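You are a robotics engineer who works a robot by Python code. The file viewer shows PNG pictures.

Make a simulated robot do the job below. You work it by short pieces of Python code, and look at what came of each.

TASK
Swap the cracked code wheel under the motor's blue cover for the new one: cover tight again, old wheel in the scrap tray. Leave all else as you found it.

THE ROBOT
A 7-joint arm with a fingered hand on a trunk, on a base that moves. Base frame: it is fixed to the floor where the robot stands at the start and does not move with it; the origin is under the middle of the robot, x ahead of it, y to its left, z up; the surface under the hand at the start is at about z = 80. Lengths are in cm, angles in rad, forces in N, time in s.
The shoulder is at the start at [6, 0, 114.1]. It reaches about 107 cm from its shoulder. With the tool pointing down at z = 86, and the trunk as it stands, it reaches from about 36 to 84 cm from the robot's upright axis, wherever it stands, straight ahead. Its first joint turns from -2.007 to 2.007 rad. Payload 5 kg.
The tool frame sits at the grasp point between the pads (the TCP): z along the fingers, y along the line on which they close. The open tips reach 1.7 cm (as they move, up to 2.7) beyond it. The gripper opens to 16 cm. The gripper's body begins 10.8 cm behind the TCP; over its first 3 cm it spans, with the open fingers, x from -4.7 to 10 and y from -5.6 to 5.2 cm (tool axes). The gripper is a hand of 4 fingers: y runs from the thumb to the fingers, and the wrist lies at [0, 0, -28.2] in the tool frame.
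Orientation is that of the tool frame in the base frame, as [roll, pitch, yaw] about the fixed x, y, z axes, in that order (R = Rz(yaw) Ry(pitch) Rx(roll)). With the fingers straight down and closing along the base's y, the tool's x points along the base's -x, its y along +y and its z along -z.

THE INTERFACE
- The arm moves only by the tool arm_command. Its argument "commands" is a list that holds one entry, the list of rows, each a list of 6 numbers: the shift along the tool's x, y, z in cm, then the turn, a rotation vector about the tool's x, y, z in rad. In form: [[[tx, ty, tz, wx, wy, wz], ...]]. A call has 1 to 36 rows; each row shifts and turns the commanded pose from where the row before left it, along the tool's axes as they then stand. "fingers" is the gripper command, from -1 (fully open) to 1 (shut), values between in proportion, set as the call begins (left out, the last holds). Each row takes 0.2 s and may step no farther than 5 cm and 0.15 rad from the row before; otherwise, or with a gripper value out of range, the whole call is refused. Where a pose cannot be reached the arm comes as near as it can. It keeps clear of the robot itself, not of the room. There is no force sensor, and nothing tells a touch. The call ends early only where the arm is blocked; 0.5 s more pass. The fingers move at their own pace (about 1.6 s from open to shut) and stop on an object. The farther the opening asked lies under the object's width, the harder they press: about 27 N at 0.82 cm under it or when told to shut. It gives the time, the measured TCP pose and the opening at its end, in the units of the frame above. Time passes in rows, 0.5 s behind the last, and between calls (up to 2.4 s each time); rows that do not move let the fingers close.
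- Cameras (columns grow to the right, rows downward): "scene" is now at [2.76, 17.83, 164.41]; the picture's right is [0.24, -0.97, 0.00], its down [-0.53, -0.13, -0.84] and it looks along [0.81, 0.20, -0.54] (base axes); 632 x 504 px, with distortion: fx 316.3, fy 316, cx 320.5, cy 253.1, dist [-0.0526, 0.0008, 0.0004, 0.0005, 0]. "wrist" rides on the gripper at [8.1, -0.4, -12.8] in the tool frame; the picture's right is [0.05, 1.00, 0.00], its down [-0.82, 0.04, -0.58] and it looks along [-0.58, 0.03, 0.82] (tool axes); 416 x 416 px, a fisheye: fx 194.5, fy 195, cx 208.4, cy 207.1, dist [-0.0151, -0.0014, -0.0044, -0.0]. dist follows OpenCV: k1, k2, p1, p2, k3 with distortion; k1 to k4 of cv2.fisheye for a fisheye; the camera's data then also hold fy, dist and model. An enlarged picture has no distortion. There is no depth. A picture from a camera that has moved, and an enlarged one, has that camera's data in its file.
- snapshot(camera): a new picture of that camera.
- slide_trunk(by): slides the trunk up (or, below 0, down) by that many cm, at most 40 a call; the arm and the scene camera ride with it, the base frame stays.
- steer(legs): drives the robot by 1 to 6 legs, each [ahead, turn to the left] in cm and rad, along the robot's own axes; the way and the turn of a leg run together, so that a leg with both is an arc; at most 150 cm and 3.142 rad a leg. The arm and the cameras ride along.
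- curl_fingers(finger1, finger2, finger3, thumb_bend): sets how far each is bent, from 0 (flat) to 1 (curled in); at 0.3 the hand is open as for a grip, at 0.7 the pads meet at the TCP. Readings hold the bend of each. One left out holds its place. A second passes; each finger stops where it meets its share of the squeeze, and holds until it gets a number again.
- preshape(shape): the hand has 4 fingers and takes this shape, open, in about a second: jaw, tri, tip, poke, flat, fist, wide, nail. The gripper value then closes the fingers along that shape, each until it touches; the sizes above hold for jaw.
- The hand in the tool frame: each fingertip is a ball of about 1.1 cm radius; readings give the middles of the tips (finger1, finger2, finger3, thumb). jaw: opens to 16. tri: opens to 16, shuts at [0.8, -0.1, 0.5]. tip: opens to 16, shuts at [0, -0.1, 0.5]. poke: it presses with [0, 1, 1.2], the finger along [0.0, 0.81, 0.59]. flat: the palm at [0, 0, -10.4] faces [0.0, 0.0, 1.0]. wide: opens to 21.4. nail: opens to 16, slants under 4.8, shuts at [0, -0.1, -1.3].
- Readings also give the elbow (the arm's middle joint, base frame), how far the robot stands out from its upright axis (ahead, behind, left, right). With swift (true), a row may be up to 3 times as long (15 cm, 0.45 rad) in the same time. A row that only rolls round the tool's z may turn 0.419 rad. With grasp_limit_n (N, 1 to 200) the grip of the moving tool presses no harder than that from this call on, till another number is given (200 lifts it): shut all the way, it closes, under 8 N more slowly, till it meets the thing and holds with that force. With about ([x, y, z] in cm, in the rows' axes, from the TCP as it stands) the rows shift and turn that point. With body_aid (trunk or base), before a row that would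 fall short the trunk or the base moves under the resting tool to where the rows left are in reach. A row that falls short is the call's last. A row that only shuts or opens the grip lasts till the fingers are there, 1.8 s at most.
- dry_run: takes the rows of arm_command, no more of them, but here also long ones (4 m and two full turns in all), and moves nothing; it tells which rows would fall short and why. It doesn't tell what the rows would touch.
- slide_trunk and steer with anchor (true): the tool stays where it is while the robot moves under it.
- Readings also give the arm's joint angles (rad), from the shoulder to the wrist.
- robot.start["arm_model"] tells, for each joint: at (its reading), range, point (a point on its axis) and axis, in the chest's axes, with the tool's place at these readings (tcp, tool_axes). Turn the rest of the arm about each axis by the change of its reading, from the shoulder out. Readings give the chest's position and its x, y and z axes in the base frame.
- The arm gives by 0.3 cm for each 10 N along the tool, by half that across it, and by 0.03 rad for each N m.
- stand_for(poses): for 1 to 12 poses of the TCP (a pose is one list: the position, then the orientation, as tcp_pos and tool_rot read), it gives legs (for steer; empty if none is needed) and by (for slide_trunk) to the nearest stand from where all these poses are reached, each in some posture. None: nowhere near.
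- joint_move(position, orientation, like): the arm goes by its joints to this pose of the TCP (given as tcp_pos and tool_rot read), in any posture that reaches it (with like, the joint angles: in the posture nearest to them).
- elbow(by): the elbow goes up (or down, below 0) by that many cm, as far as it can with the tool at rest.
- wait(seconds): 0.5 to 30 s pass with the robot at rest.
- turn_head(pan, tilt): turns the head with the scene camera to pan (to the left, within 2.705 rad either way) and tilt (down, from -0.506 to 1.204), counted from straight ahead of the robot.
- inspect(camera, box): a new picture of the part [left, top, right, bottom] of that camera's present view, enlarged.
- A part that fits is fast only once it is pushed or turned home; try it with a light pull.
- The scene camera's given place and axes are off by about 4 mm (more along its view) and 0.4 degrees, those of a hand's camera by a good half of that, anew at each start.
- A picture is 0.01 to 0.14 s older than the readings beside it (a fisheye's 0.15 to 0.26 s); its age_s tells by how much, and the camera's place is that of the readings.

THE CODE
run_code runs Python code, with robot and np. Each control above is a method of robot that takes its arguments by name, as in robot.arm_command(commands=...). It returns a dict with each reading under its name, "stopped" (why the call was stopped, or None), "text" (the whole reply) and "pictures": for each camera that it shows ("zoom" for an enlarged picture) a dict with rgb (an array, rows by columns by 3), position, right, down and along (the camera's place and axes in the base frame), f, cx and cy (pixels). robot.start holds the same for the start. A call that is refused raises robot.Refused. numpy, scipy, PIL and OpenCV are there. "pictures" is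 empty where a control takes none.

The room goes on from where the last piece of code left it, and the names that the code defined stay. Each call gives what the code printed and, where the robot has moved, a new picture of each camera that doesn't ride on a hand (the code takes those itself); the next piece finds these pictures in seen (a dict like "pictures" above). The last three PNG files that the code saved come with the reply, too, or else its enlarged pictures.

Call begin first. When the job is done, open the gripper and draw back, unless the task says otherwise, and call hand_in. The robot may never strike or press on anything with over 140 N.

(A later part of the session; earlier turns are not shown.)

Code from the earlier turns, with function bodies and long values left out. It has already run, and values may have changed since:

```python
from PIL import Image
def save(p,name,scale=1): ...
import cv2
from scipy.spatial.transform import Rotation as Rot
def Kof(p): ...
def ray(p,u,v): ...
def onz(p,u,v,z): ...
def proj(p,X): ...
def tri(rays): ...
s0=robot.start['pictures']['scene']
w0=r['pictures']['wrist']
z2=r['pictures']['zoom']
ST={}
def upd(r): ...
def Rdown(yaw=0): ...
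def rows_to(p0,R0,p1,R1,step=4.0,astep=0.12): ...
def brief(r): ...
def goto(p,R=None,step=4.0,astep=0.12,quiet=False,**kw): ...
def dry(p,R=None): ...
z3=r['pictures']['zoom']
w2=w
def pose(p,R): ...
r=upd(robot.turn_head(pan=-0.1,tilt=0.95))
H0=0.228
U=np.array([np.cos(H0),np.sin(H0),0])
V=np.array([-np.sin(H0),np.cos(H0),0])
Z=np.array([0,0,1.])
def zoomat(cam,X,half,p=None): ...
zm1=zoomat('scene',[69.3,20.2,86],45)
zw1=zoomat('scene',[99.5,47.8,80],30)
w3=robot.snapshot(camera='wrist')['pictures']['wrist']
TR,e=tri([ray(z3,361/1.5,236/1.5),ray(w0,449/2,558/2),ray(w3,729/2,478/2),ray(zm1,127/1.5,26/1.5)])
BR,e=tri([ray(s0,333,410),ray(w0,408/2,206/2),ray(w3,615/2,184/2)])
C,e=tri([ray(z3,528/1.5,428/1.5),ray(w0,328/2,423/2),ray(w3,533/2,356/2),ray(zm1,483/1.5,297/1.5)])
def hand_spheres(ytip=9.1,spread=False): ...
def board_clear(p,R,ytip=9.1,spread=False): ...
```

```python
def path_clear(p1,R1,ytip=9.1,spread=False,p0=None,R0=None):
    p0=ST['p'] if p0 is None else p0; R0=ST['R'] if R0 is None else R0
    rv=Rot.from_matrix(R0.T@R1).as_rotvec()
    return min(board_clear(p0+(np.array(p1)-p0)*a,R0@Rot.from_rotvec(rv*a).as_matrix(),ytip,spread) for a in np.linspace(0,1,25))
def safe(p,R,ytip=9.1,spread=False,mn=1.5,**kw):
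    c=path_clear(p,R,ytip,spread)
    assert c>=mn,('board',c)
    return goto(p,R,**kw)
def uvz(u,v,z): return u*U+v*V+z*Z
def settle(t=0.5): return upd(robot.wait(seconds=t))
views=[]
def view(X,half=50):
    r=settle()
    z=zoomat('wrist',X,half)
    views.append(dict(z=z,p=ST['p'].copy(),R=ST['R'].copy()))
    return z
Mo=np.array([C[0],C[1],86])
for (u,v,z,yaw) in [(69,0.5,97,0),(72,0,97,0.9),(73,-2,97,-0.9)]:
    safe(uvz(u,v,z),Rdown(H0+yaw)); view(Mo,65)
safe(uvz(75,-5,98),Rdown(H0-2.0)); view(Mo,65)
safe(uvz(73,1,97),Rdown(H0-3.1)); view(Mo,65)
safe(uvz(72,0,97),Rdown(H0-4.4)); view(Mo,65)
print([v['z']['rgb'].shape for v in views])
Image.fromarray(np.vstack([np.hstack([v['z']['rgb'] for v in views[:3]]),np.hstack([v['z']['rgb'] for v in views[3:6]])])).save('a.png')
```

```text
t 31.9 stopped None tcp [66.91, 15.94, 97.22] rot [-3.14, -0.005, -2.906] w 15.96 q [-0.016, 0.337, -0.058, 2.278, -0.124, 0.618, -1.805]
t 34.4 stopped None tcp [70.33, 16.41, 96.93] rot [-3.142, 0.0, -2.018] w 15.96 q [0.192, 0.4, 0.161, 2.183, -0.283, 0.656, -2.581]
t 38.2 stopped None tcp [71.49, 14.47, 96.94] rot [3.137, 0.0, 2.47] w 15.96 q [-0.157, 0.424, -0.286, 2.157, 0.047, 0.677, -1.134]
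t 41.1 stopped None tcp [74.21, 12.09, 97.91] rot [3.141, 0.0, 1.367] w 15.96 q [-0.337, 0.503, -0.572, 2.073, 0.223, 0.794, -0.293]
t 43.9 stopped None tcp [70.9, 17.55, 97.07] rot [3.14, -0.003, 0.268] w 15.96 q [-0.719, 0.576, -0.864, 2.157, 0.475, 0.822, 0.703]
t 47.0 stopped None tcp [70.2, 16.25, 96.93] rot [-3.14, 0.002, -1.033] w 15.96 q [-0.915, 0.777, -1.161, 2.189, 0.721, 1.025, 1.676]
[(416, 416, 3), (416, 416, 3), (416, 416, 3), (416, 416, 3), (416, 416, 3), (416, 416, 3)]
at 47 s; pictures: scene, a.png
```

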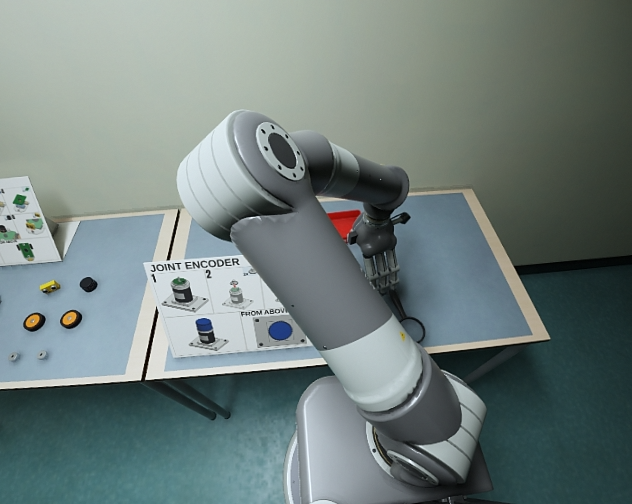

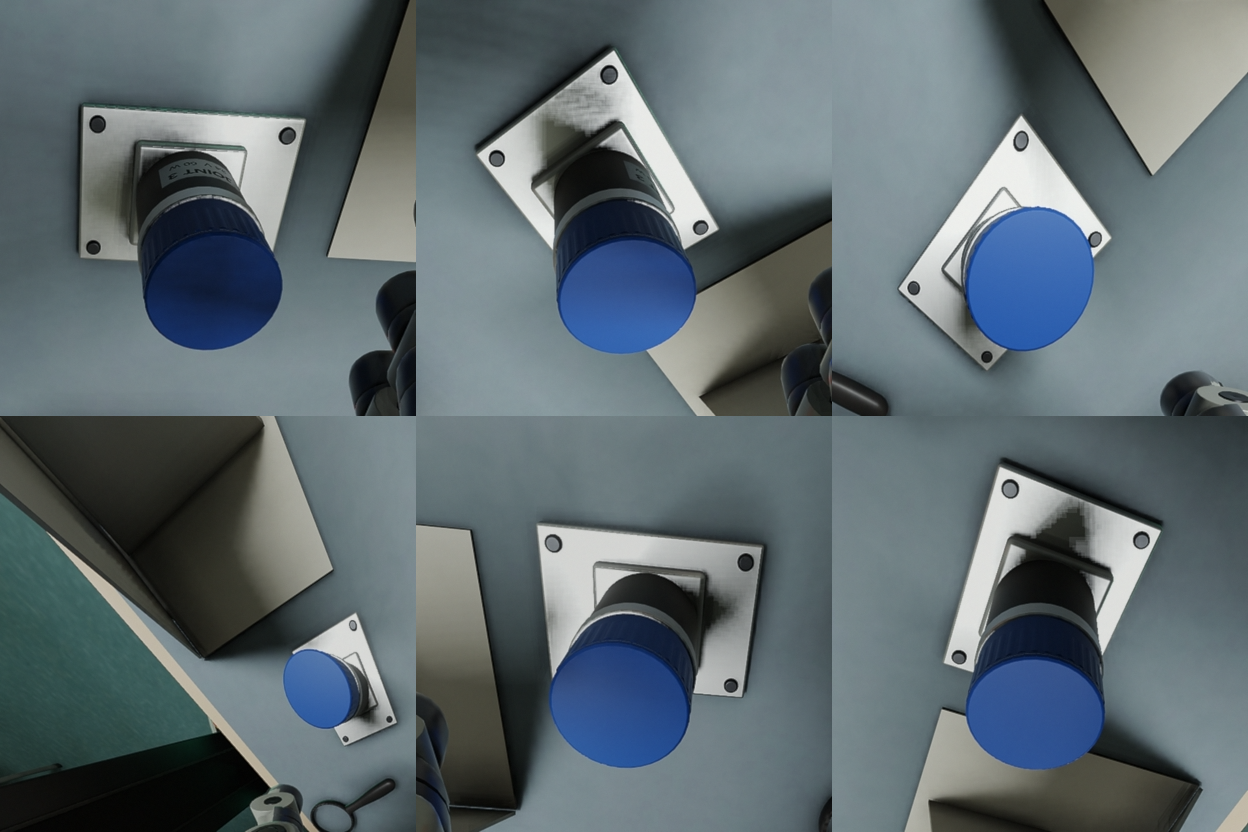

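```python
from scipy.optimize import least_squares
from scipy import ndimage as ndi
obs={0:dict(FR=(97,123),FL=(287,135),BR=(92,246)),1:dict(FR=(193,74),BR=(81,158),FL=(285,227)),
2:dict(FL=(189,140),FR=(82,288),BR=(155,356)),3:dict(BL=(353,209),BR=(389,303),FR=(346,322)),
4:dict(BL=(137,126),BR=(329,146),FR=(315,269)),5:dict(BR=(178,72),FR=(309,124),BL=(127,240))}
def blob(im,u,v,r):
    g=im.astype(float).mean(2); yy,xx=np.mgrid[:g.shape[0],:g.shape[1]]
    d=np.hypot(xx-u,yy-v); bg=np.median(g[(d>r-1)&(d<r+1)]); 
    m=(d<=r)&(g<(bg+g[d<r].min())/2); m=ndi.binary_fill_holes(ndi.binary_closing(m,iterations=1))
    l,n=ndi.label(m); m=l==l[int(v),int(u)]
    return xx[m].mean(),yy[m].mean(),m.sum()
OB=[]
for i,o in obs.items():
    for n,(u,v) in o.items():
        b=blob(views[i]['z']['rgb'],u,v,12 if i!=3 else 7); print(i,n,(u,v),np.round(b,1))
        OB.append((i,n,b[0],b[1]) if np.hypot(b[0]-u,b[1]-v)<2.5 else (i,n,u,v))
def corr(p,R,cal):
    q=dict(p); dR=R@Rot.from_rotvec(cal[3:]).as_matrix()@R.T
    q['position']=np.array(p['position'])+R@cal[:3]
    for k in ('right','down','along'): q[k]=dR@np.array(p[k])
    return q
names=['FL','FR','BL','BR']
def res(x):
    cal=x[:6];P=x[6:].reshape(-1,3);out=[]
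    for i,n,u,v in OB:
        q=corr(views[i]['z'],views[i]['R'],cal); out+=list((proj(q,P[names.index(n)])[0]-[u,v])/1.0)
    return np.r_[out,cal[:3]/0.25,cal[3:]/0.005]
x0=np.r_[np.zeros(6),65,24.4,81,67,14.3,81,72.8,26,81,74,16,81]
s=least_squares(res,x0); print(s.x[:6],s.x[6:].reshape(-1,3),s.x[6:].reshape(-1,3).mean(0)); print(s.fun.round(1))
s_=least_squares(lambda y:res(np.r_[np.zeros(6),y]),x0[6:]); print(s_.x.reshape(-1,3).mean(0),s_.fun.round(1))
```

```text
0 FR (97, 123) [ 97.1 123.6 234. ]
0 FL (287, 135) [287.  135.3 230. ]
0 BR (92, 246) [ 92.7 246.7 157. ]
1 FR (193, 74) [192.5  74.3 269. ]
1 BR (81, 158) [ 80.4 157.9 210. ]
1 FL (285, 227) [284.  227.2 179. ]
2 FL (189, 140) [188.5 140.7 248. ]
2 FR (82, 288) [ 81.4 287.7 134. ]
2 BR (155, 356) [154.1 356.4 103. ]
3 BL (353, 209) [352.6 209.1  67. ]
3 BR (389, 303) [388.9 302.8  30. ]
3 FR (346, 322) [345.2 322.6  28. ]
4 BL (137, 126) [137.1 126.9 254. ]
4 BR (329, 146) [329.5 145.9 228. ]
4 FR (315, 269) [314.5 269.1 155. ]
5 BR (178, 72) [177.9  72.3 265. ]
5 FR (309, 124) [308.9 123.8 236. ]
5 BL (127, 240) [126.8 240.6 161. ]
[ 0.001  0.086  0.016 -0.001  0.     0.004] [[63.92  24.61  81.126]
 [66.205 14.726 80.926]
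 [71.003 26.289 80.929]
 [73.245 16.323 80.892]] [68.593 20.487 80.968]
[ 0.5  0.  -0.8  0.1  0.7 -0.5 -0.6 -0.8 -1.1 -0.5  0.7 -0.2  0.8 -0.1
  1.1  0.   1.4  0.3  0.5 -0.1  0.5  0.2  0.3  0.2 -0.5  0.6 -0.6  1.1
 -0.5  1.1 -0.1 -0.3 -0.2 -0.2 -0.3 -0.6  0.   0.3  0.1 -0.2  0.1  0.9]
[68.595 20.469 81.025] [ 1.4  0.3 -0.5  0.   1.6 -0.2  0.5 -0.7 -0.1 -0.3  1.7 -0.8  1.6  0.8
  2.5  0.4  2.7  0.5  1.3 -0.9  1.3  0.   1.   0.1  0.2  0.4  0.9  0.8
  0.9  0.9  1.1 -0.5  1.  -0.6  0.4  0.1  0.   0.   0.   0.   0.   0. ]
at 47 s; pictures: none, as the robot has not moved
```

```python
CAL=s.x[:6].copy()
def cz(i): return corr(views[i]['z'],views[i]['R'],CAL)
def bluemask(im):
    im=im.astype(float); m=(im[...,2]>1.7*im[...,0]+4)&(im[...,2]>1.3*im[...,1])
    m=ndi.binary_fill_holes(ndi.binary_closing(m,iterations=2)); m=ndi.binary_opening(m,iterations=2)
    l,n=ndi.label(m); k=np.argmax(np.bincount(l.ravel())[1:])+1; return l==k
def contour(m):
    c=max(cv2.findContours(m.astype(np.uint8),cv2.RETR_EXTERNAL,cv2.CHAIN_APPROX_NONE)[0],key=len); return c[:,0,:].astype(float)
th=np.linspace(0,2*np.pi,120,endpoint=False)
def circ(c,r,ax=Z):
    ax=np.array(ax,float);ax=ax/np.linalg.norm(ax);a=np.cross(ax,[0.1,1,0]);a/=np.linalg.norm(a);b=np.cross(ax,a)
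    return np.array(c)+r*(np.cos(th)[:,None]*a+np.sin(th)[:,None]*b)
ang=np.linspace(0,2*np.pi,48,endpoint=False); DIR=np.stack([np.cos(ang),np.sin(ang)],1)
def supp(P): return (P@DIR.T).max(0)
SUP=[supp(contour(bluemask(views[i]['z']['rgb'])))+0.5 for i in range(6)]
def resc(x):
    o=[]
    for i in range(6):
        P=np.vstack([circ([x[0],x[1],x[2]],x[4]),circ([x[0],x[1],x[3]],x[4])]); o+=list(supp(proj(cz(i),P))-SUP[i])
    return np.array(o)
sc=least_squares(resc,[68.6,20.5,91.5,88.5,2.5],loss='soft_l1'); print(sc.x,np.abs(sc.fun).mean(),np.abs(sc.fun).max())
def overlay(q,curves,scale=2,name=None):
    im=cv2.resize(q['rgb'],None,fx=scale,fy=scale,interpolation=cv2.INTER_CUBIC)
    for P in curves:
        for u,v in proj(q,P): cv2.circle(im,(int(round((u+.5)*scale-.5)),int(round((v+.5)*scale-.5))),1,(255,40,40),-1)
    if name: Image.fromarray(im).save(name)
    return im
x=sc.x
Image.fromarray(np.hstack([overlay(cz(i),[circ([x[0],x[1],x[2]],x[4])[::2],circ([x[0],x[1],x[3]],x[4])[::2]],1.5) for i in (1,4)])).save('a.png')
print(ST['r']['text'])
```

```text
[68.594 20.505 92.085 88.602  2.739] 1.0637330632167759 7.551604164893398
t: 47.5
tcp_pos: [70.22, 16.26, 96.94]
tool_rot: [-3.138, 0.002, -1.032]
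gripper_width: 15.96
shape: jaw
bend: [0.3, 0.3, 0.3, 0.29]
fingertips: [[2.99, 9.1, 0.6], [0.04, 8.94, 0.62], [-3.02, 9.09, 0.67], [-0.03, -9.37, 0.4]]
joint angles: [-0.913, 0.775, -1.159, 2.187, 0.719, 1.025, 1.672]
elbow: [42.87, 32.51, 148.45]
trunk travel left (down, up): [-83.0, 16.0]
robot x, y, heading: [22.61, 7.04, 0.228]
stands out: [59.5, 30.2, 34.5, 34.5]
chest position: [22.31, 7.22, 122.03]
chest axes: [[0.9738, 0.2272, -0.0001], [-0.2272, 0.9738, -0.0001], [0.0, 0.0001, 1.0]]
head pan, tilt: [-0.099, 0.949]
at 47 s; pictures: a.png
```

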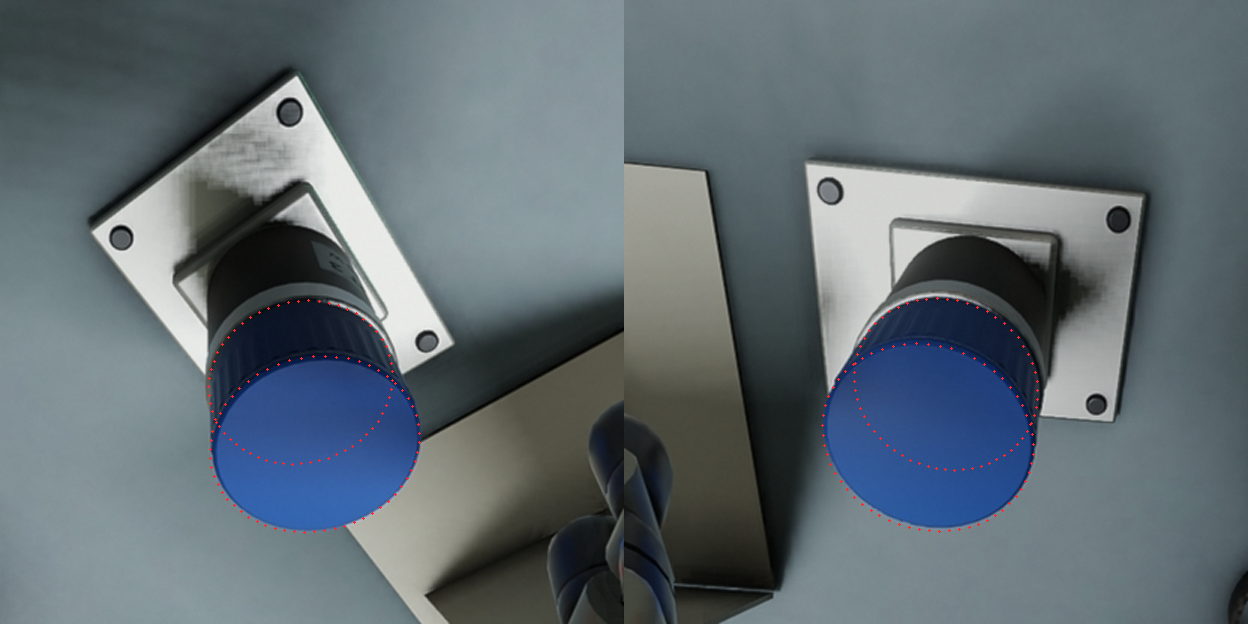

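```python
M=np.array([68.59,20.50,0.])
def fv(w): return float(np.clip(1-2*w/16,-1,1))
def grip(w=None,f=None,n=2,**kw):
    r=upd(robot.arm_command(commands=[[[0]*6]*n],fingers=fv(w) if f is None else f,**kw))
    print('grip',r['gripper_width'],r['fingertips'],r['bend'],'tcp',r['tcp_pos']); return r
grip(8.5)
safe(M+Z*97,Rdown(H0-4.95),ytip=5.4)
safe(M+Z*90.9,Rdown(H0-4.95),ytip=5.4,step=1.5)
def wz(X=None,half=70):
    settle(); X=ST['p'] if X is None else X
    return corr(zoomat('wrist',X,half),ST['R'],CAL)
q=wz(half=85); brief(ST['r']); overlay(q,[circ(M+Z*92.08,2.74)[::3],circ(M+Z*88.6,2.74)[::3]],2,'a.png');
```

```text
grip 8.47 [[2.96, 5.33, 0.53], [-0.03, 5.19, 0.55], [-3.01, 5.27, 0.73], [0.02, -5.51, 0.34]] [0.49, 0.49, 0.49, 0.49] tcp [70.22, 16.27, 96.94]
t 51.0 stopped None tcp [68.57, 20.4, 97.03] rot [3.137, -0.006, -1.583] w 8.48 q [-1.098, 0.904, -1.283, 2.201, 0.789, 1.168, 2.203]
t 52.6 stopped None tcp [68.57, 20.61, 90.86] rot [3.142, 0.005, -1.58] w 8.48 q [-1.016, 0.993, -1.141, 2.204, 0.984, 1.084, 2.126]
t 53.1 stopped None tcp [68.58, 20.61, 90.88] rot [3.142, 0.005, -1.58] w 8.48 q [-1.016, 0.993, -1.143, 2.204, 0.984, 1.084, 2.126]
at 53 s; pictures: scene, a.png
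```

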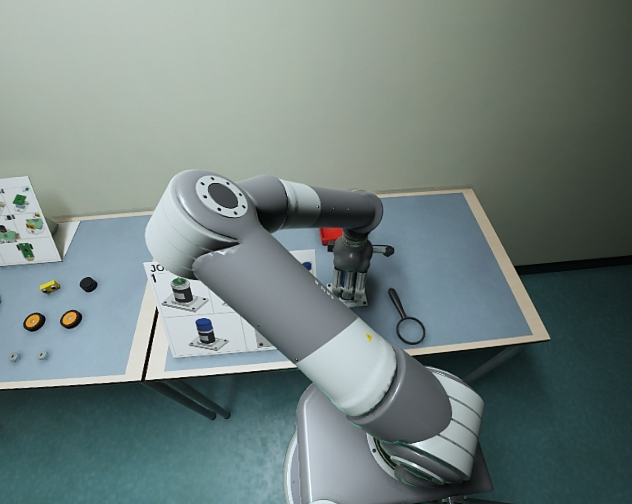

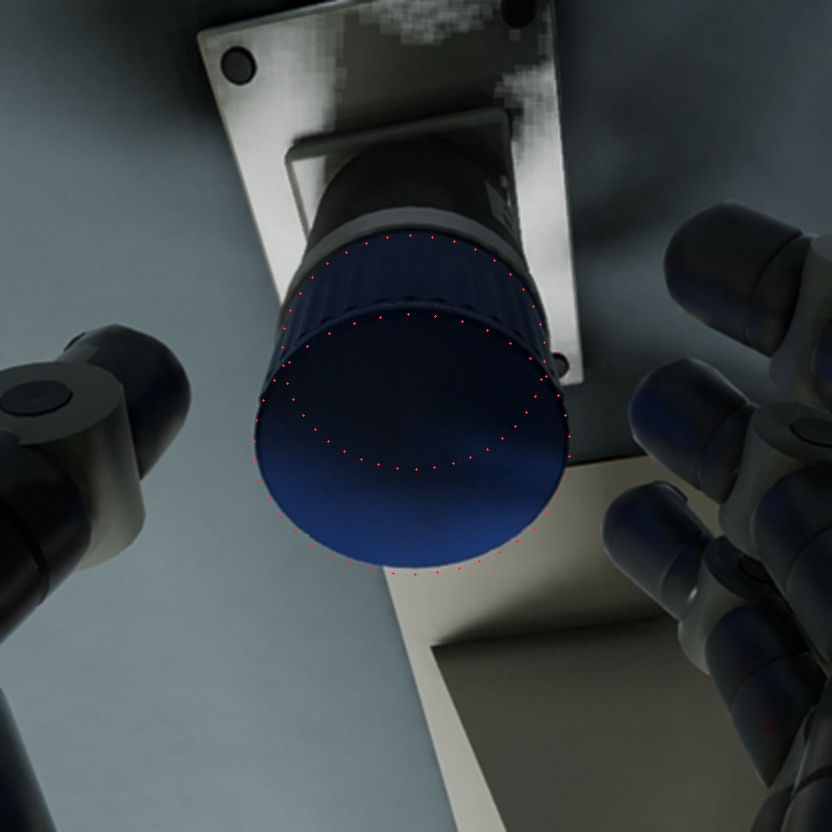

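```python
goto(M+Z*90.85,Rdown(H0-4.95))
grip(f=1,n=1)
q0=wz(half=85); brief(ST['r']); print(ST['r']['fingertips'])
def turn(a,rise=0,stepa=0.12):
    n=int(np.ceil(abs(a)/stepa)); rows=[[0,0,-rise/n,0,0,-a/n]]*n
    for i in range(0,n,36):
        r=upd(robot.arm_command(commands=[rows[i:i+36]]))
        if r['stopped']: break
    brief(r); print(r['fingertips']); return r
turn(0.6,0.02)
q=wz(half=85)
cc=[circ(M+Z*92.08,2.74)[::3],circ(M+Z*88.6,2.74)[::3]]
Image.fromarray(np.hstack([overlay(q0,cc,1.8),overlay(q,cc,1.8)])).save('a.png')
```

```text
t 53.5 stopped None tcp [68.59, 20.48, 90.85] rot [-3.142, -0.003, -1.579] w 8.48 q [-1.021, 0.997, -1.147, 2.203, 0.981, 1.082, 2.133]
grip 4.67 [[2.99, 2.79, 0.6], [-0.02, 3.67, 0.64], [-2.99, 2.49, 0.68], [-0.03, -3.9, 0.39]] [0.62, 0.57, 0.63, 0.56] tcp [68.6, 20.49, 90.84]
t 55.9 stopped None tcp [68.59, 20.53, 90.82] rot [-3.14, -0.003, -1.579] w 4.2 q [-1.021, 0.998, -1.145, 2.203, 0.981, 1.082, 2.133]
[[2.95, 2.02, 0.76], [-0.01, 3.8, 0.67], [-2.95, 2.17, 0.75], [-0.03, -3.96, 0.49]]
t 57.2 stopped None tcp [68.77, 20.48, 90.76] rot [3.139, 0.003, -0.982] w 3.9 q [-0.949, 0.901, -1.049, 2.197, 0.929, 0.962, 1.62]
[[2.98, 1.59, 0.53], [-0.03, 3.49, 0.63], [-2.99, 2.03, 0.61], [-0.03, -3.61, 0.35]]
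at 58 s; pictures: scene, a.png
```

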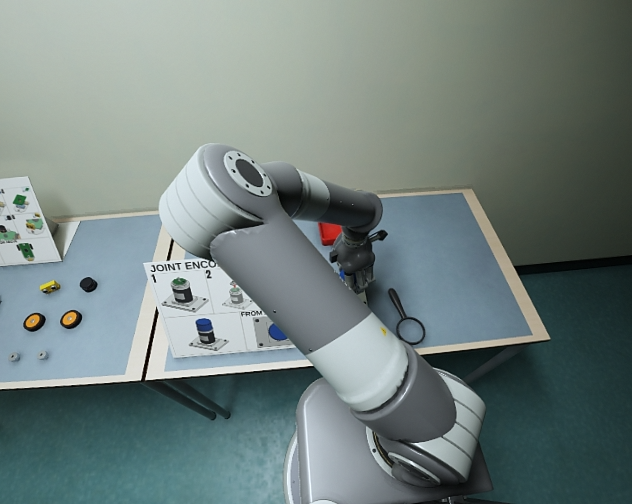

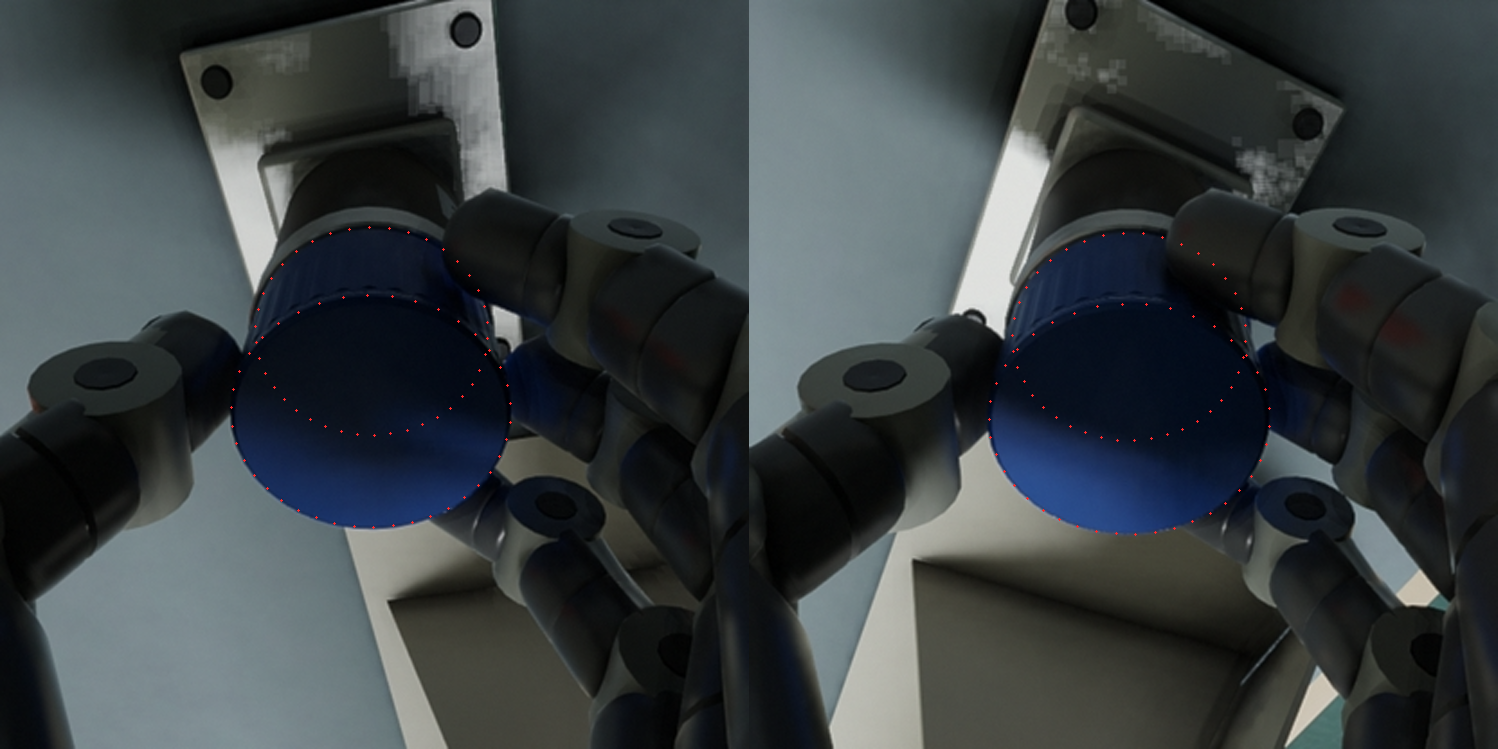

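```python
BOLT=s.x[6:].reshape(-1,3)
def bolts(): return [circ(b,0.36)[::10] for b in BOLT]
turn(1.15,0.06)
q0=wz(half=85)
turn(1.15,0.06)
q=wz(half=85)
def enh(q,g=0.6):
    q=dict(q); q['rgb']=(255*(q['rgb']/255.)**g).astype(np.uint8); return q
Image.fromarray(np.hstack([overlay(enh(q0),cc+bolts(),1.8),overlay(enh(q),cc+bolts(),1.8)])).save('a.png')
zs=zoomat('scene',M+Z*89,35); save(zs,'b.png',1.3)
```

```text
t 60.1 stopped None tcp [68.62, 20.62, 90.87] rot [3.135, 0.001, 0.174] w 3.88 q [-0.766, 0.714, -0.801, 2.199, 0.747, 0.717, 0.71]
[[2.94, 1.72, 0.53], [-0.03, 3.49, 0.63], [-3.01, 1.9, 0.62], [-0.03, -3.61, 0.35]]
t 62.9 stopped None tcp [68.52, 20.71, 90.81] rot [3.138, 0.003, 1.32] w 3.87 q [-0.52, 0.595, -0.511, 2.204, 0.483, 0.559, -0.148]
[[2.95, 1.67, 0.63], [-0.04, 3.59, 0.58], [-3.01, 1.9, 0.62], [-0.02, -3.55, 0.31]]
at 63 s; pictures: scene, a.png, b.png
```

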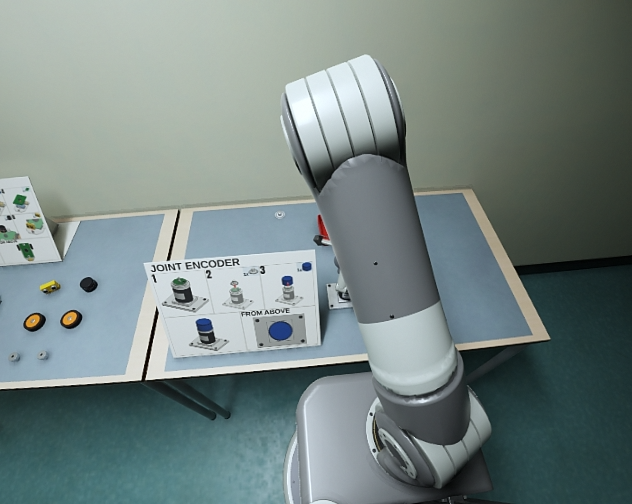

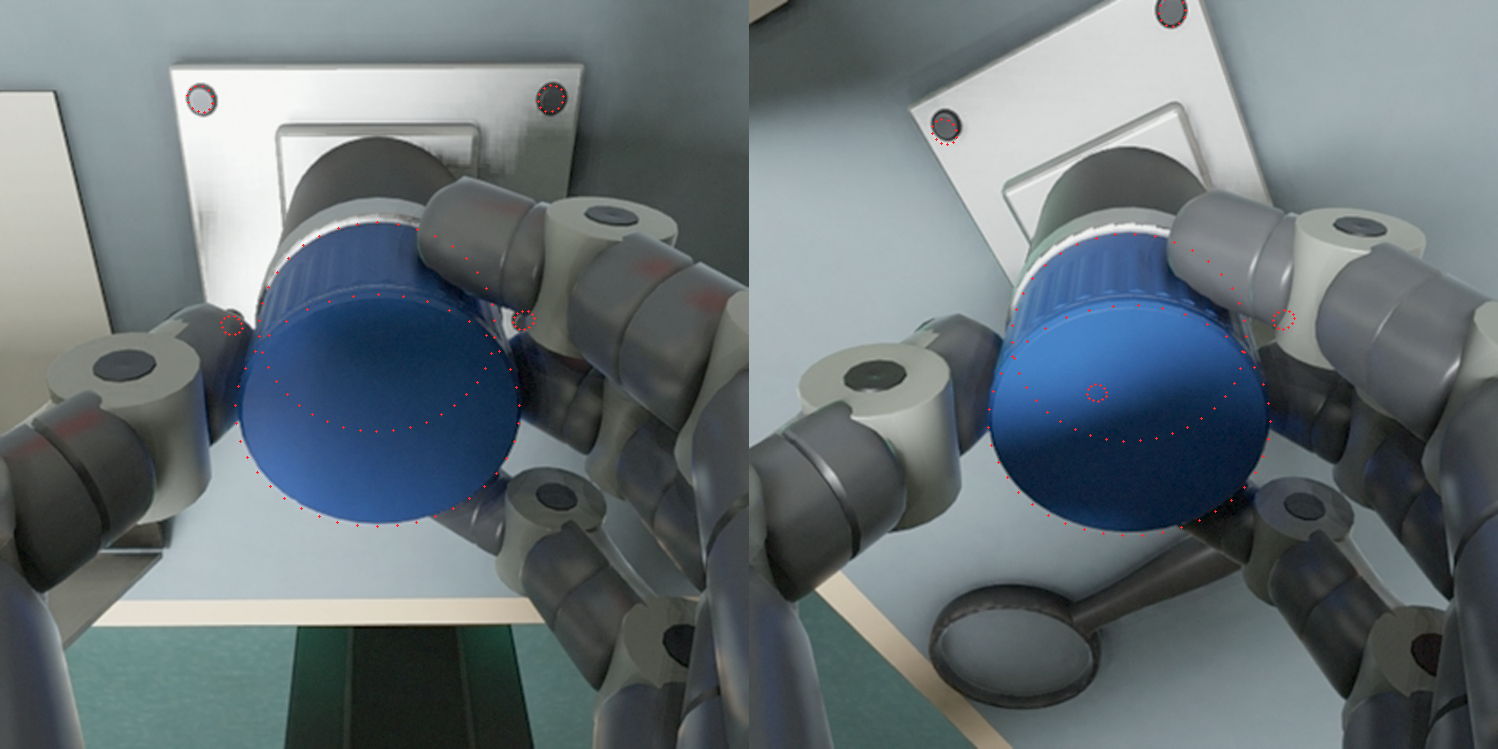

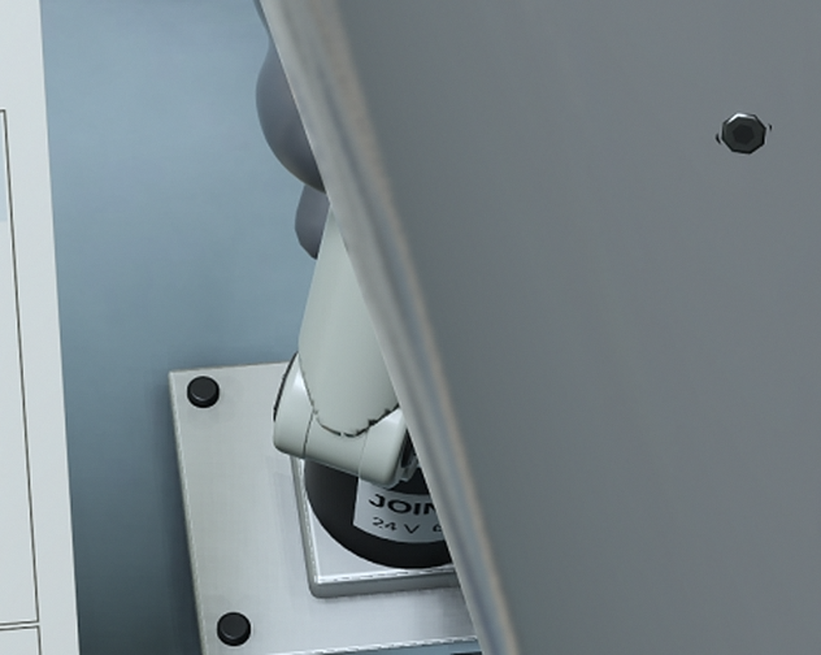

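```python
def wfix(box):
    settle(); return corr(robot.inspect(camera='wrist',box=box)['pictures']['zoom'],ST['R'],CAL)
box=[165,115,235,185]
a=wfix(box); turn(0.08); b=wfix(box); 
r=upd(robot.arm_command(commands=[[[0,0,-0.25,0,0,0]]*2])); brief(r); print(r['fingertips'])
c=wfix(box); brief(ST['r'])
Image.fromarray(np.hstack([overlay(enh(k),[circ(M+Z*92.08,2.74),circ(M+Z*88.6,2.74)],1.3) for k in (a,b,c)])).save('a.png')
```

```text
t 64.5 stopped None tcp [68.51, 20.7, 90.81] rot [-3.14, 0.003, 1.407] w 3.87 q [-0.515, 0.593, -0.51, 2.201, 0.471, 0.567, -0.23]
[[2.95, 1.67, 0.63], [-0.03, 3.5, 0.62], [-3.01, 1.9, 0.62], [-0.02, -3.55, 0.31]]
t 65.5 stopped None tcp [68.73, 20.7, 90.87] rot [-3.14, 0.004, 1.407] w 3.88 q [-0.518, 0.59, -0.511, 2.203, 0.468, 0.569, -0.229]
[[2.95, 1.67, 0.63], [0.05, 3.56, 0.61], [-3.01, 1.9, 0.62], [-0.02, -3.55, 0.31]]
t 66.0 stopped None tcp [68.73, 20.7, 90.87] rot [-3.14, 0.004, 1.407] w 3.88 q [-0.517, 0.59, -0.511, 2.203, 0.468, 0.569, -0.229]
at 66 s; pictures: scene, a.png
```

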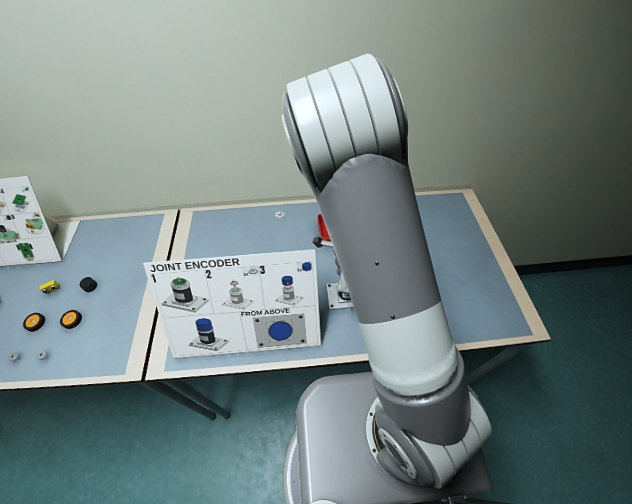

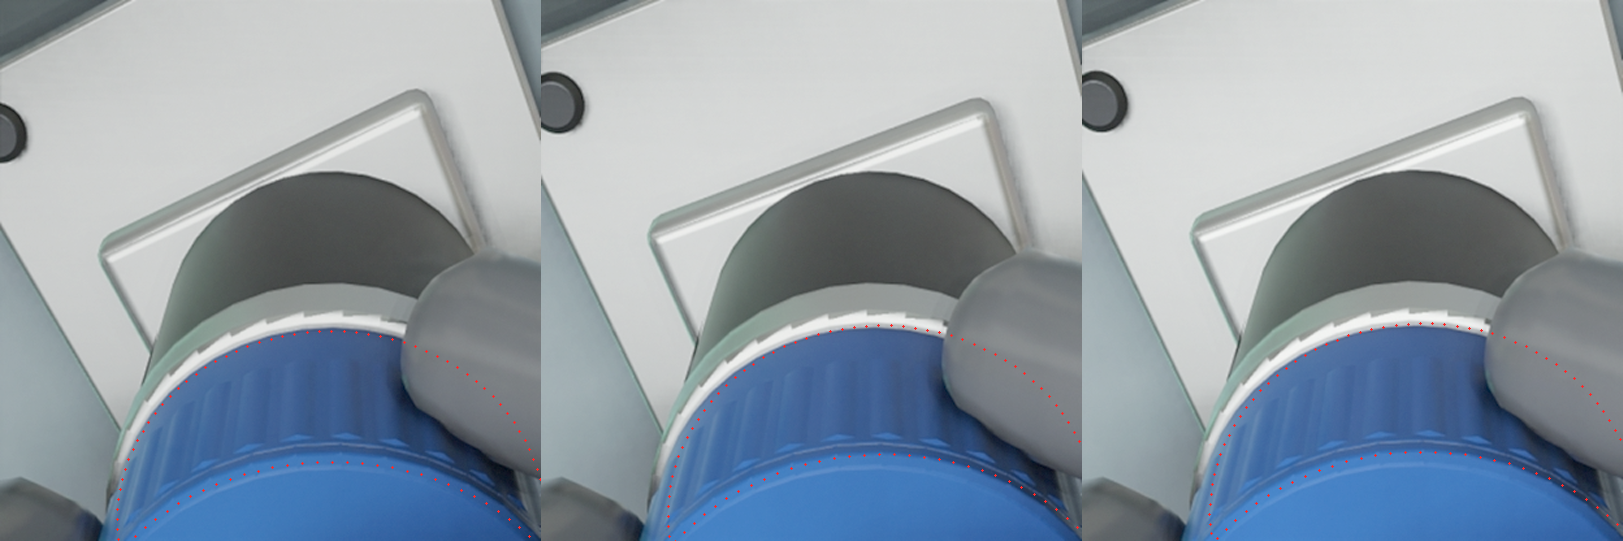

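```python
r=upd(robot.arm_command(commands=[[[0,0,0.25,0,0,0]]*2])); brief(r)
grip(8.0,n=4)
goto(M+Z*90.9,Rdown(H0-2.2))
goto(M+Z*90.9,Rdown(H0-3.6),astep=0.2)
goto(M+Z*90.9,Rdown(H0-4.95),astep=0.2)
goto(M+Z*90.9,Rdown(H0-4.95))
grip(f=1,n=1); settle()
ims=[]
for k in range(3):
    turn(0.97,0.1)
    ims.append(wz(half=85)); brief(ST['r'])
Image.fromarray(np.hstack([overlay(enh(k),cc+bolts(),1.3) for k in ims])).save('a.png')
```

```text
t 66.6 stopped None tcp [68.61, 20.78, 90.82] rot [-3.142, 0.003, 1.407] w 3.9 q [-0.511, 0.593, -0.506, 2.201, 0.471, 0.565, -0.232]
grip 8.0 [[3.06, 5.09, 0.64], [-0.01, 5.05, 0.64], [-3.0, 4.97, 0.63], [-0.03, -5.3, 0.41]] [0.5, 0.5, 0.5, 0.5] tcp [68.57, 20.44, 90.85]
t 69.4 stopped None tcp [68.6, 20.64, 91.03] rot [3.14, 0.001, 1.167] w 8.0 q [-0.569, 0.604, -0.571, 2.204, 0.527, 0.588, -0.045]
t 71.3 stopped None tcp [68.66, 20.43, 90.87] rot [-3.14, -0.003, -0.23] w 7.99 q [-0.834, 0.77, -0.897, 2.204, 0.831, 0.794, 1.009]
t 73.0 stopped None tcp [68.53, 20.51, 90.96] rot [-3.141, -0.001, -1.583] w 7.99 q [-1.025, 1.002, -1.152, 2.208, 0.986, 1.089, 2.128]
t 73.6 stopped None tcp [68.73, 20.48, 90.85] rot [3.141, -0.002, -1.578] w 7.99 q [-1.021, 1.002, -1.148, 2.204, 0.986, 1.089, 2.122]
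grip 4.82 [[3.02, 2.83, 0.56], [0.05, 3.66, 0.7], [-3.01, 2.83, 0.57], [0.0, -4.07, 0.4]] [0.61, 0.57, 0.61, 0.56] tcp [68.73, 20.46, 90.86]
t 78.0 stopped None tcp [68.76, 20.48, 90.73] rot [3.137, -0.002, -0.6] w 3.84 q [-0.897, 0.829, -0.974, 2.199, 0.874, 0.871, 1.314]
[[2.96, 1.49, 0.59], [0.05, 3.41, 0.63], [-2.94, 1.92, 0.62], [0.02, -3.71, 0.33]]
t 78.5 stopped None tcp [68.76, 20.48, 90.72] rot [3.137, 0.0, -0.601] w 3.85 q [-0.897, 0.829, -0.974, 2.199, 0.876, 0.871, 1.314]
t 80.7 stopped None tcp [68.8, 20.56, 90.92] rot [3.141, -0.005, 0.371] w 3.84 q [-0.719, 0.686, -0.75, 2.203, 0.716, 0.682, 0.548]
[[3.04, 1.5, 0.63], [0.05, 3.41, 0.63], [-2.94, 1.92, 0.62], [0.02, -3.71, 0.33]]
t 81.2 stopped None tcp [68.8, 20.56, 90.92] rot [3.141, -0.005, 0.371] w 3.84 q [-0.719, 0.686, -0.75, 2.203, 0.716, 0.682, 0.548]
t 83.3 stopped None tcp [68.7, 20.67, 90.81] rot [3.135, 0.0, 1.341] w 3.86 q [-0.522, 0.595, -0.517, 2.203, 0.487, 0.56, -0.175]
[[3.04, 1.5, 0.63], [0.05, 3.41, 0.63], [-2.94, 1.92, 0.62], [0.02, -3.71, 0.33]]
t 83.8 stopped None tcp [68.71, 20.67, 90.8] rot [3.137, 0.0, 1.341] w 3.86 q [-0.52, 0.595, -0.515, 2.203, 0.487, 0.562, -0.176]
at 84 s; pictures: scene, a.png
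```

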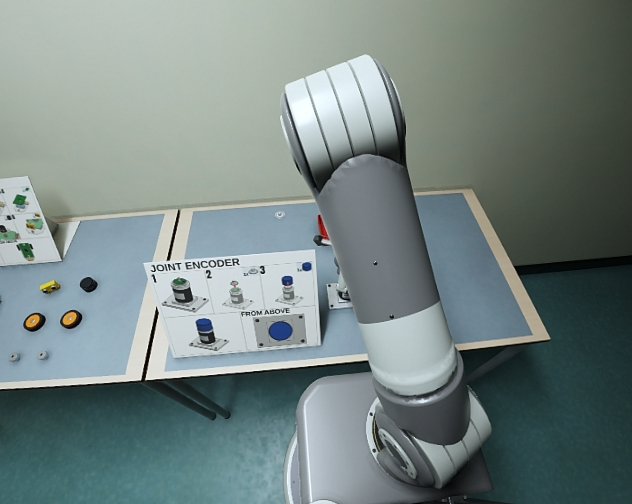

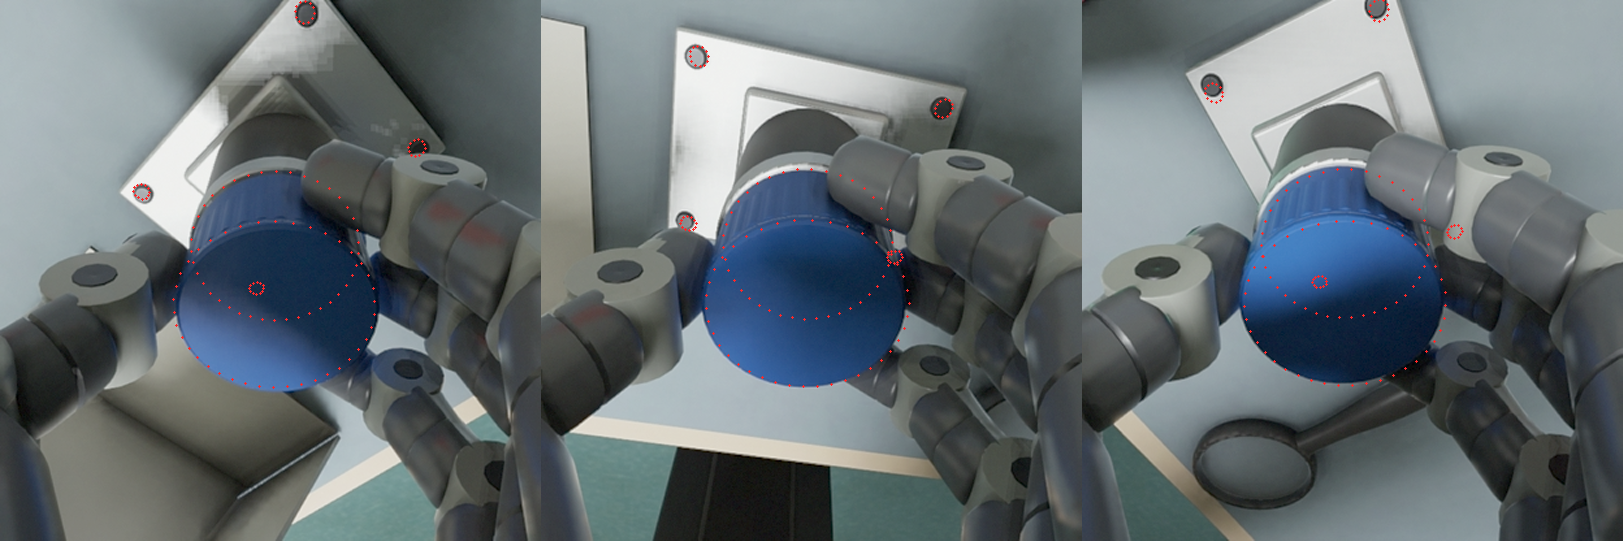

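```python
a=wfix(box)
r=upd(robot.arm_command(commands=[[[0,0,-0.25,0,0,0]]*2])); brief(r); print(r['fingertips'])
c=wfix(box); brief(ST['r'])
Image.fromarray(np.hstack([overlay(enh(k),[circ(M+Z*92.08,2.74),circ(M+Z*88.6,2.74)],1.3) for k in (a,c)])).save('a.png')
```

```text
t 85.0 stopped None tcp [68.62, 20.82, 90.93] rot [3.137, 0.0, 1.341] w 3.78 q [-0.524, 0.59, -0.518, 2.208, 0.483, 0.562, -0.173]
[[3.04, 1.5, 0.63], [-0.05, 3.58, 0.55], [-3.0, 2.03, 0.6], [0.02, -3.71, 0.33]]
t 85.5 stopped None tcp [68.61, 20.82, 90.93] rot [3.137, 0.001, 1.341] w 3.82 q [-0.524, 0.59, -0.518, 2.208, 0.483, 0.562, -0.173]
at 86 s; pictures: scene, a.png
```

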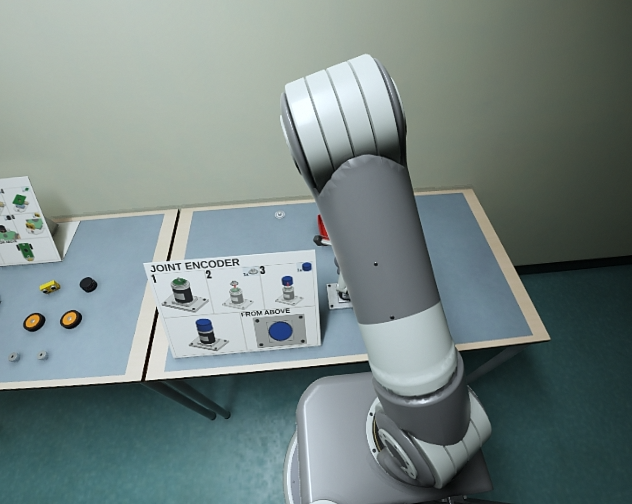

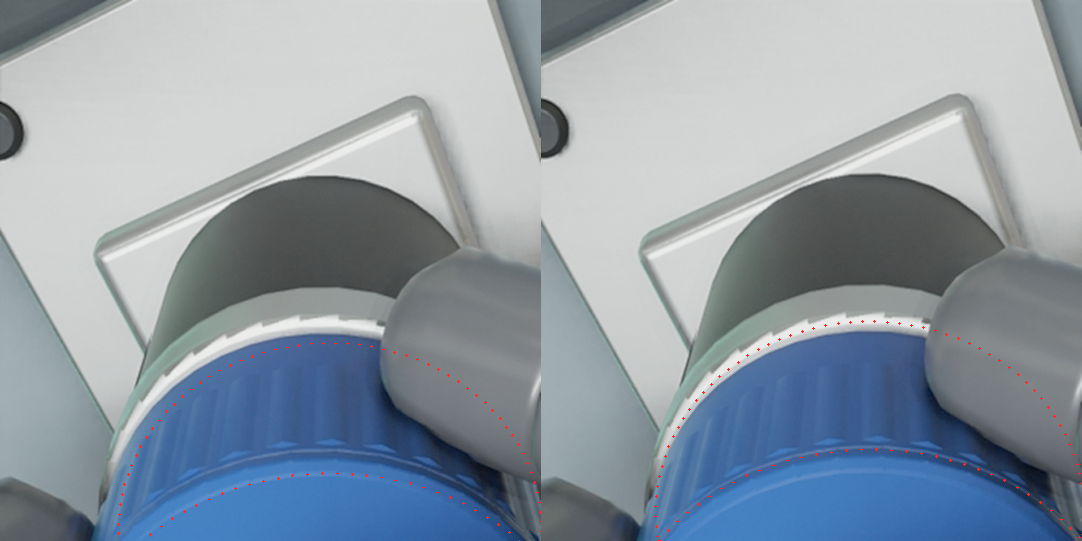

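```python
r=upd(robot.arm_command(commands=[[[0,0,0.35,0,0,0]]*2])); brief(r)
grip(8.0,n=4)
# track the commanded pose myself, and average the noisy readings against it
CMD=dict(p=ST['p'].copy(),R=ST['R'].copy()); LOG=[]
def send(rows,log=True,**kw):
    for i in range(0,len(rows),36):
        ch=rows[i:i+36]
        r=upd(robot.arm_command(commands=[ch],**kw))
        for row in ch:
            CMD['p']=CMD['p']+CMD['R']@np.array(row[:3]); CMD['R']=CMD['R']@Rot.from_rotvec(row[3:]).as_matrix()
        if r['stopped']:
            print('STOPPED',r['text']); CMD['p']=ST['p'].copy();CMD['R']=ST['R'].copy(); LOG.clear(); raise RuntimeError('stopped')
    dp=ST['p']-CMD['p']; dr=Rot.from_matrix(ST['R']@CMD['R'].T).as_rotvec()
    if log: LOG.append(np.r_[dp,dr])
    print('cmd',CMD['p'].round(2),'meas-cmd',dp.round(2),dr.round(3),'w',r['gripper_width'])
    return r
def go(p,R=None,step=4.0,astep=0.14,log=True,**kw):
    R=CMD['R'] if R is None else R
    return send(rows_to(CMD['p'],CMD['R'],np.array(p,float),R,step,astep),log,**kw)
def rebias(n=8):
    m=np.mean(LOG[-n:],0); CMD['p']=CMD['p']+m[:3]; CMD['R']=Rot.from_rotvec(m[3:]).as_matrix()@CMD['R']
    for i in range(len(LOG)): LOG[i]=LOG[i]-m
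    print('rebias',m)
for y in (-2.4,-2.8,-3.2,-3.6,-4.0,-4.4,-4.8): go(M+Z*90.9,Rdown(H0+y))
rebias()
go(M+Z*90.9,Rdown(H0-4.95))
grip(f=1,n=1); settle()
ims=[]
for k,y in enumerate((-4.0,-3.0,-2.03)):
    go(M+Z*(91.1+0.1*k),Rdown(H0+y),log=False)
    ims.append(wfix(box))
Image.fromarray(np.hstack([overlay(enh(k),[],1.3) for k in ims])).save('a.png')
```

```text
t 86.1 stopped None tcp [68.6, 20.67, 90.78] rot [3.137, 0.0, 1.341] w 3.86 q [-0.518, 0.595, -0.513, 2.204, 0.489, 0.559, -0.176]
grip 8.05 [[3.0, 5.04, 0.74], [0.03, 5.15, 0.67], [-2.99, 5.06, 0.7], [0.01, -5.26, 0.35]] [0.5, 0.5, 0.5, 0.5] tcp [68.65, 20.4, 91.08]
cmd [68.59 20.5  90.9 ] meas-cmd [-0.11 -0.09 -0.11] [ 0.006  0.    -0.003] w 8.05
cmd [68.59 20.5  90.9 ] meas-cmd [-0.07  0.12 -0.18] [ 0.005  0.003 -0.002] w 8.05
cmd [68.59 20.5  90.9 ] meas-cmd [-0.03  0.1  -0.16] [ 0.006  0.001 -0.001] w 8.05
cmd [68.59 20.5  90.9 ] meas-cmd [-0.06  0.1  -0.2 ] [ 0.008  0.    -0.002] w 8.05
cmd [68.59 20.5  90.9 ] meas-cmd [-0.02  0.12 -0.22] [ 0.005  0.006 -0.006] w 8.05
cmd [68.59 20.5  90.9 ] meas-cmd [-0.04  0.12 -0.22] [-0.001  0.001 -0.003] w 8.05
cmd [68.59 20.5  90.9 ] meas-cmd [-0.02  0.1  -0.23] [ 0.003  0.002 -0.006] w 8.05
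rebias [-0.05   0.081 -0.189  0.005  0.002 -0.003]
cmd [68.59 20.5  90.9 ] meas-cmd [ 0.    0.06 -0.01] [-0.003 -0.001  0.002] w 8.05
grip 4.59 [[3.02, 2.7, 0.68], [-0.02, 3.63, 0.69], [-3.01, 2.63, 0.72], [0.04, -4.05, 0.41]] [0.62, 0.57, 0.62, 0.56] tcp [68.58, 20.57, 90.89]
cmd [68.59 20.5  91.1 ] meas-cmd [ 0.02  0.04 -0.29] [-0.003  0.002  0.004] w 3.8
cmd [68.59 20.5  91.2 ] meas-cmd [ 0.06  0.05 -0.36] [-0.005 -0.002  0.004] w 3.82
cmd [68.59 20.5  91.3 ] meas-cmd [ 0.08  0.02 -0.26] [ 0.003 -0.001  0.001] w 3.82
at 106 s; pictures: scene, a.png
```

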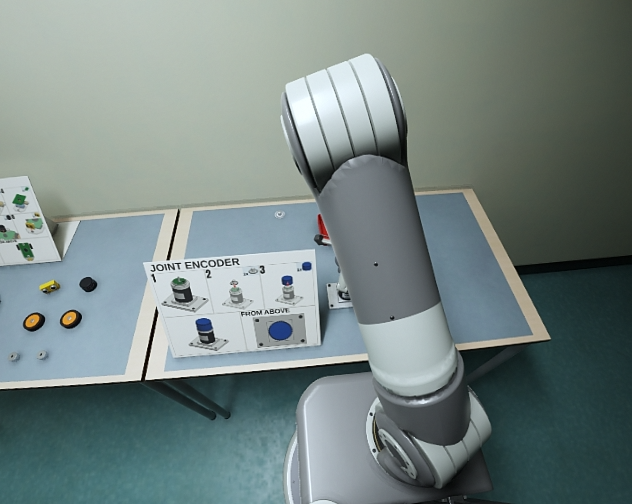

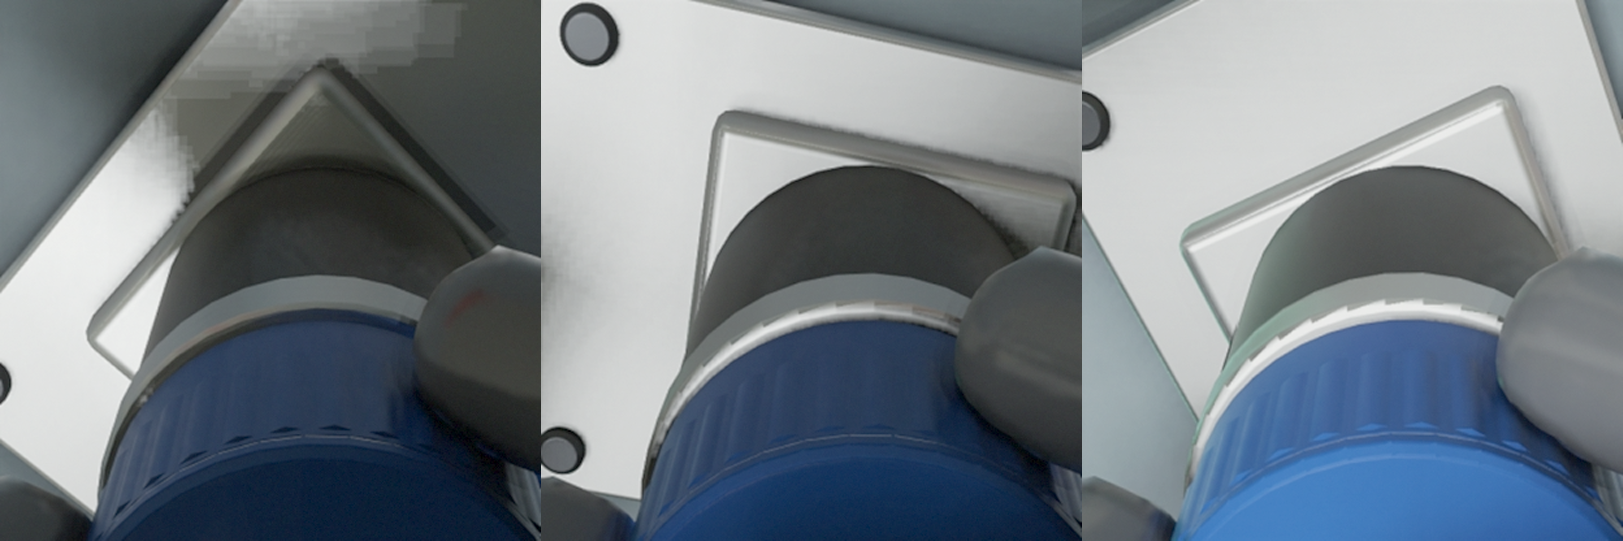

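```python
go(M+Z*91.7,step=0.2,log=False); c=wfix(box); print(ST['r']['fingertips'])
Image.fromarray(np.hstack([overlay(enh(k),[],1.3) for k in (ims[-1],c)])).save('a.png')
```

```text
cmd [68.59 20.5  91.7 ] meas-cmd [ 0.07  0.02 -0.61] [-0.002 -0.003  0.002] w 3.86
[[2.99, 1.74, 0.62], [-0.02, 3.6, 0.62], [-2.94, 1.76, 0.65], [0.01, -3.81, 0.38]]
at 107 s; pictures: scene, a.png
```

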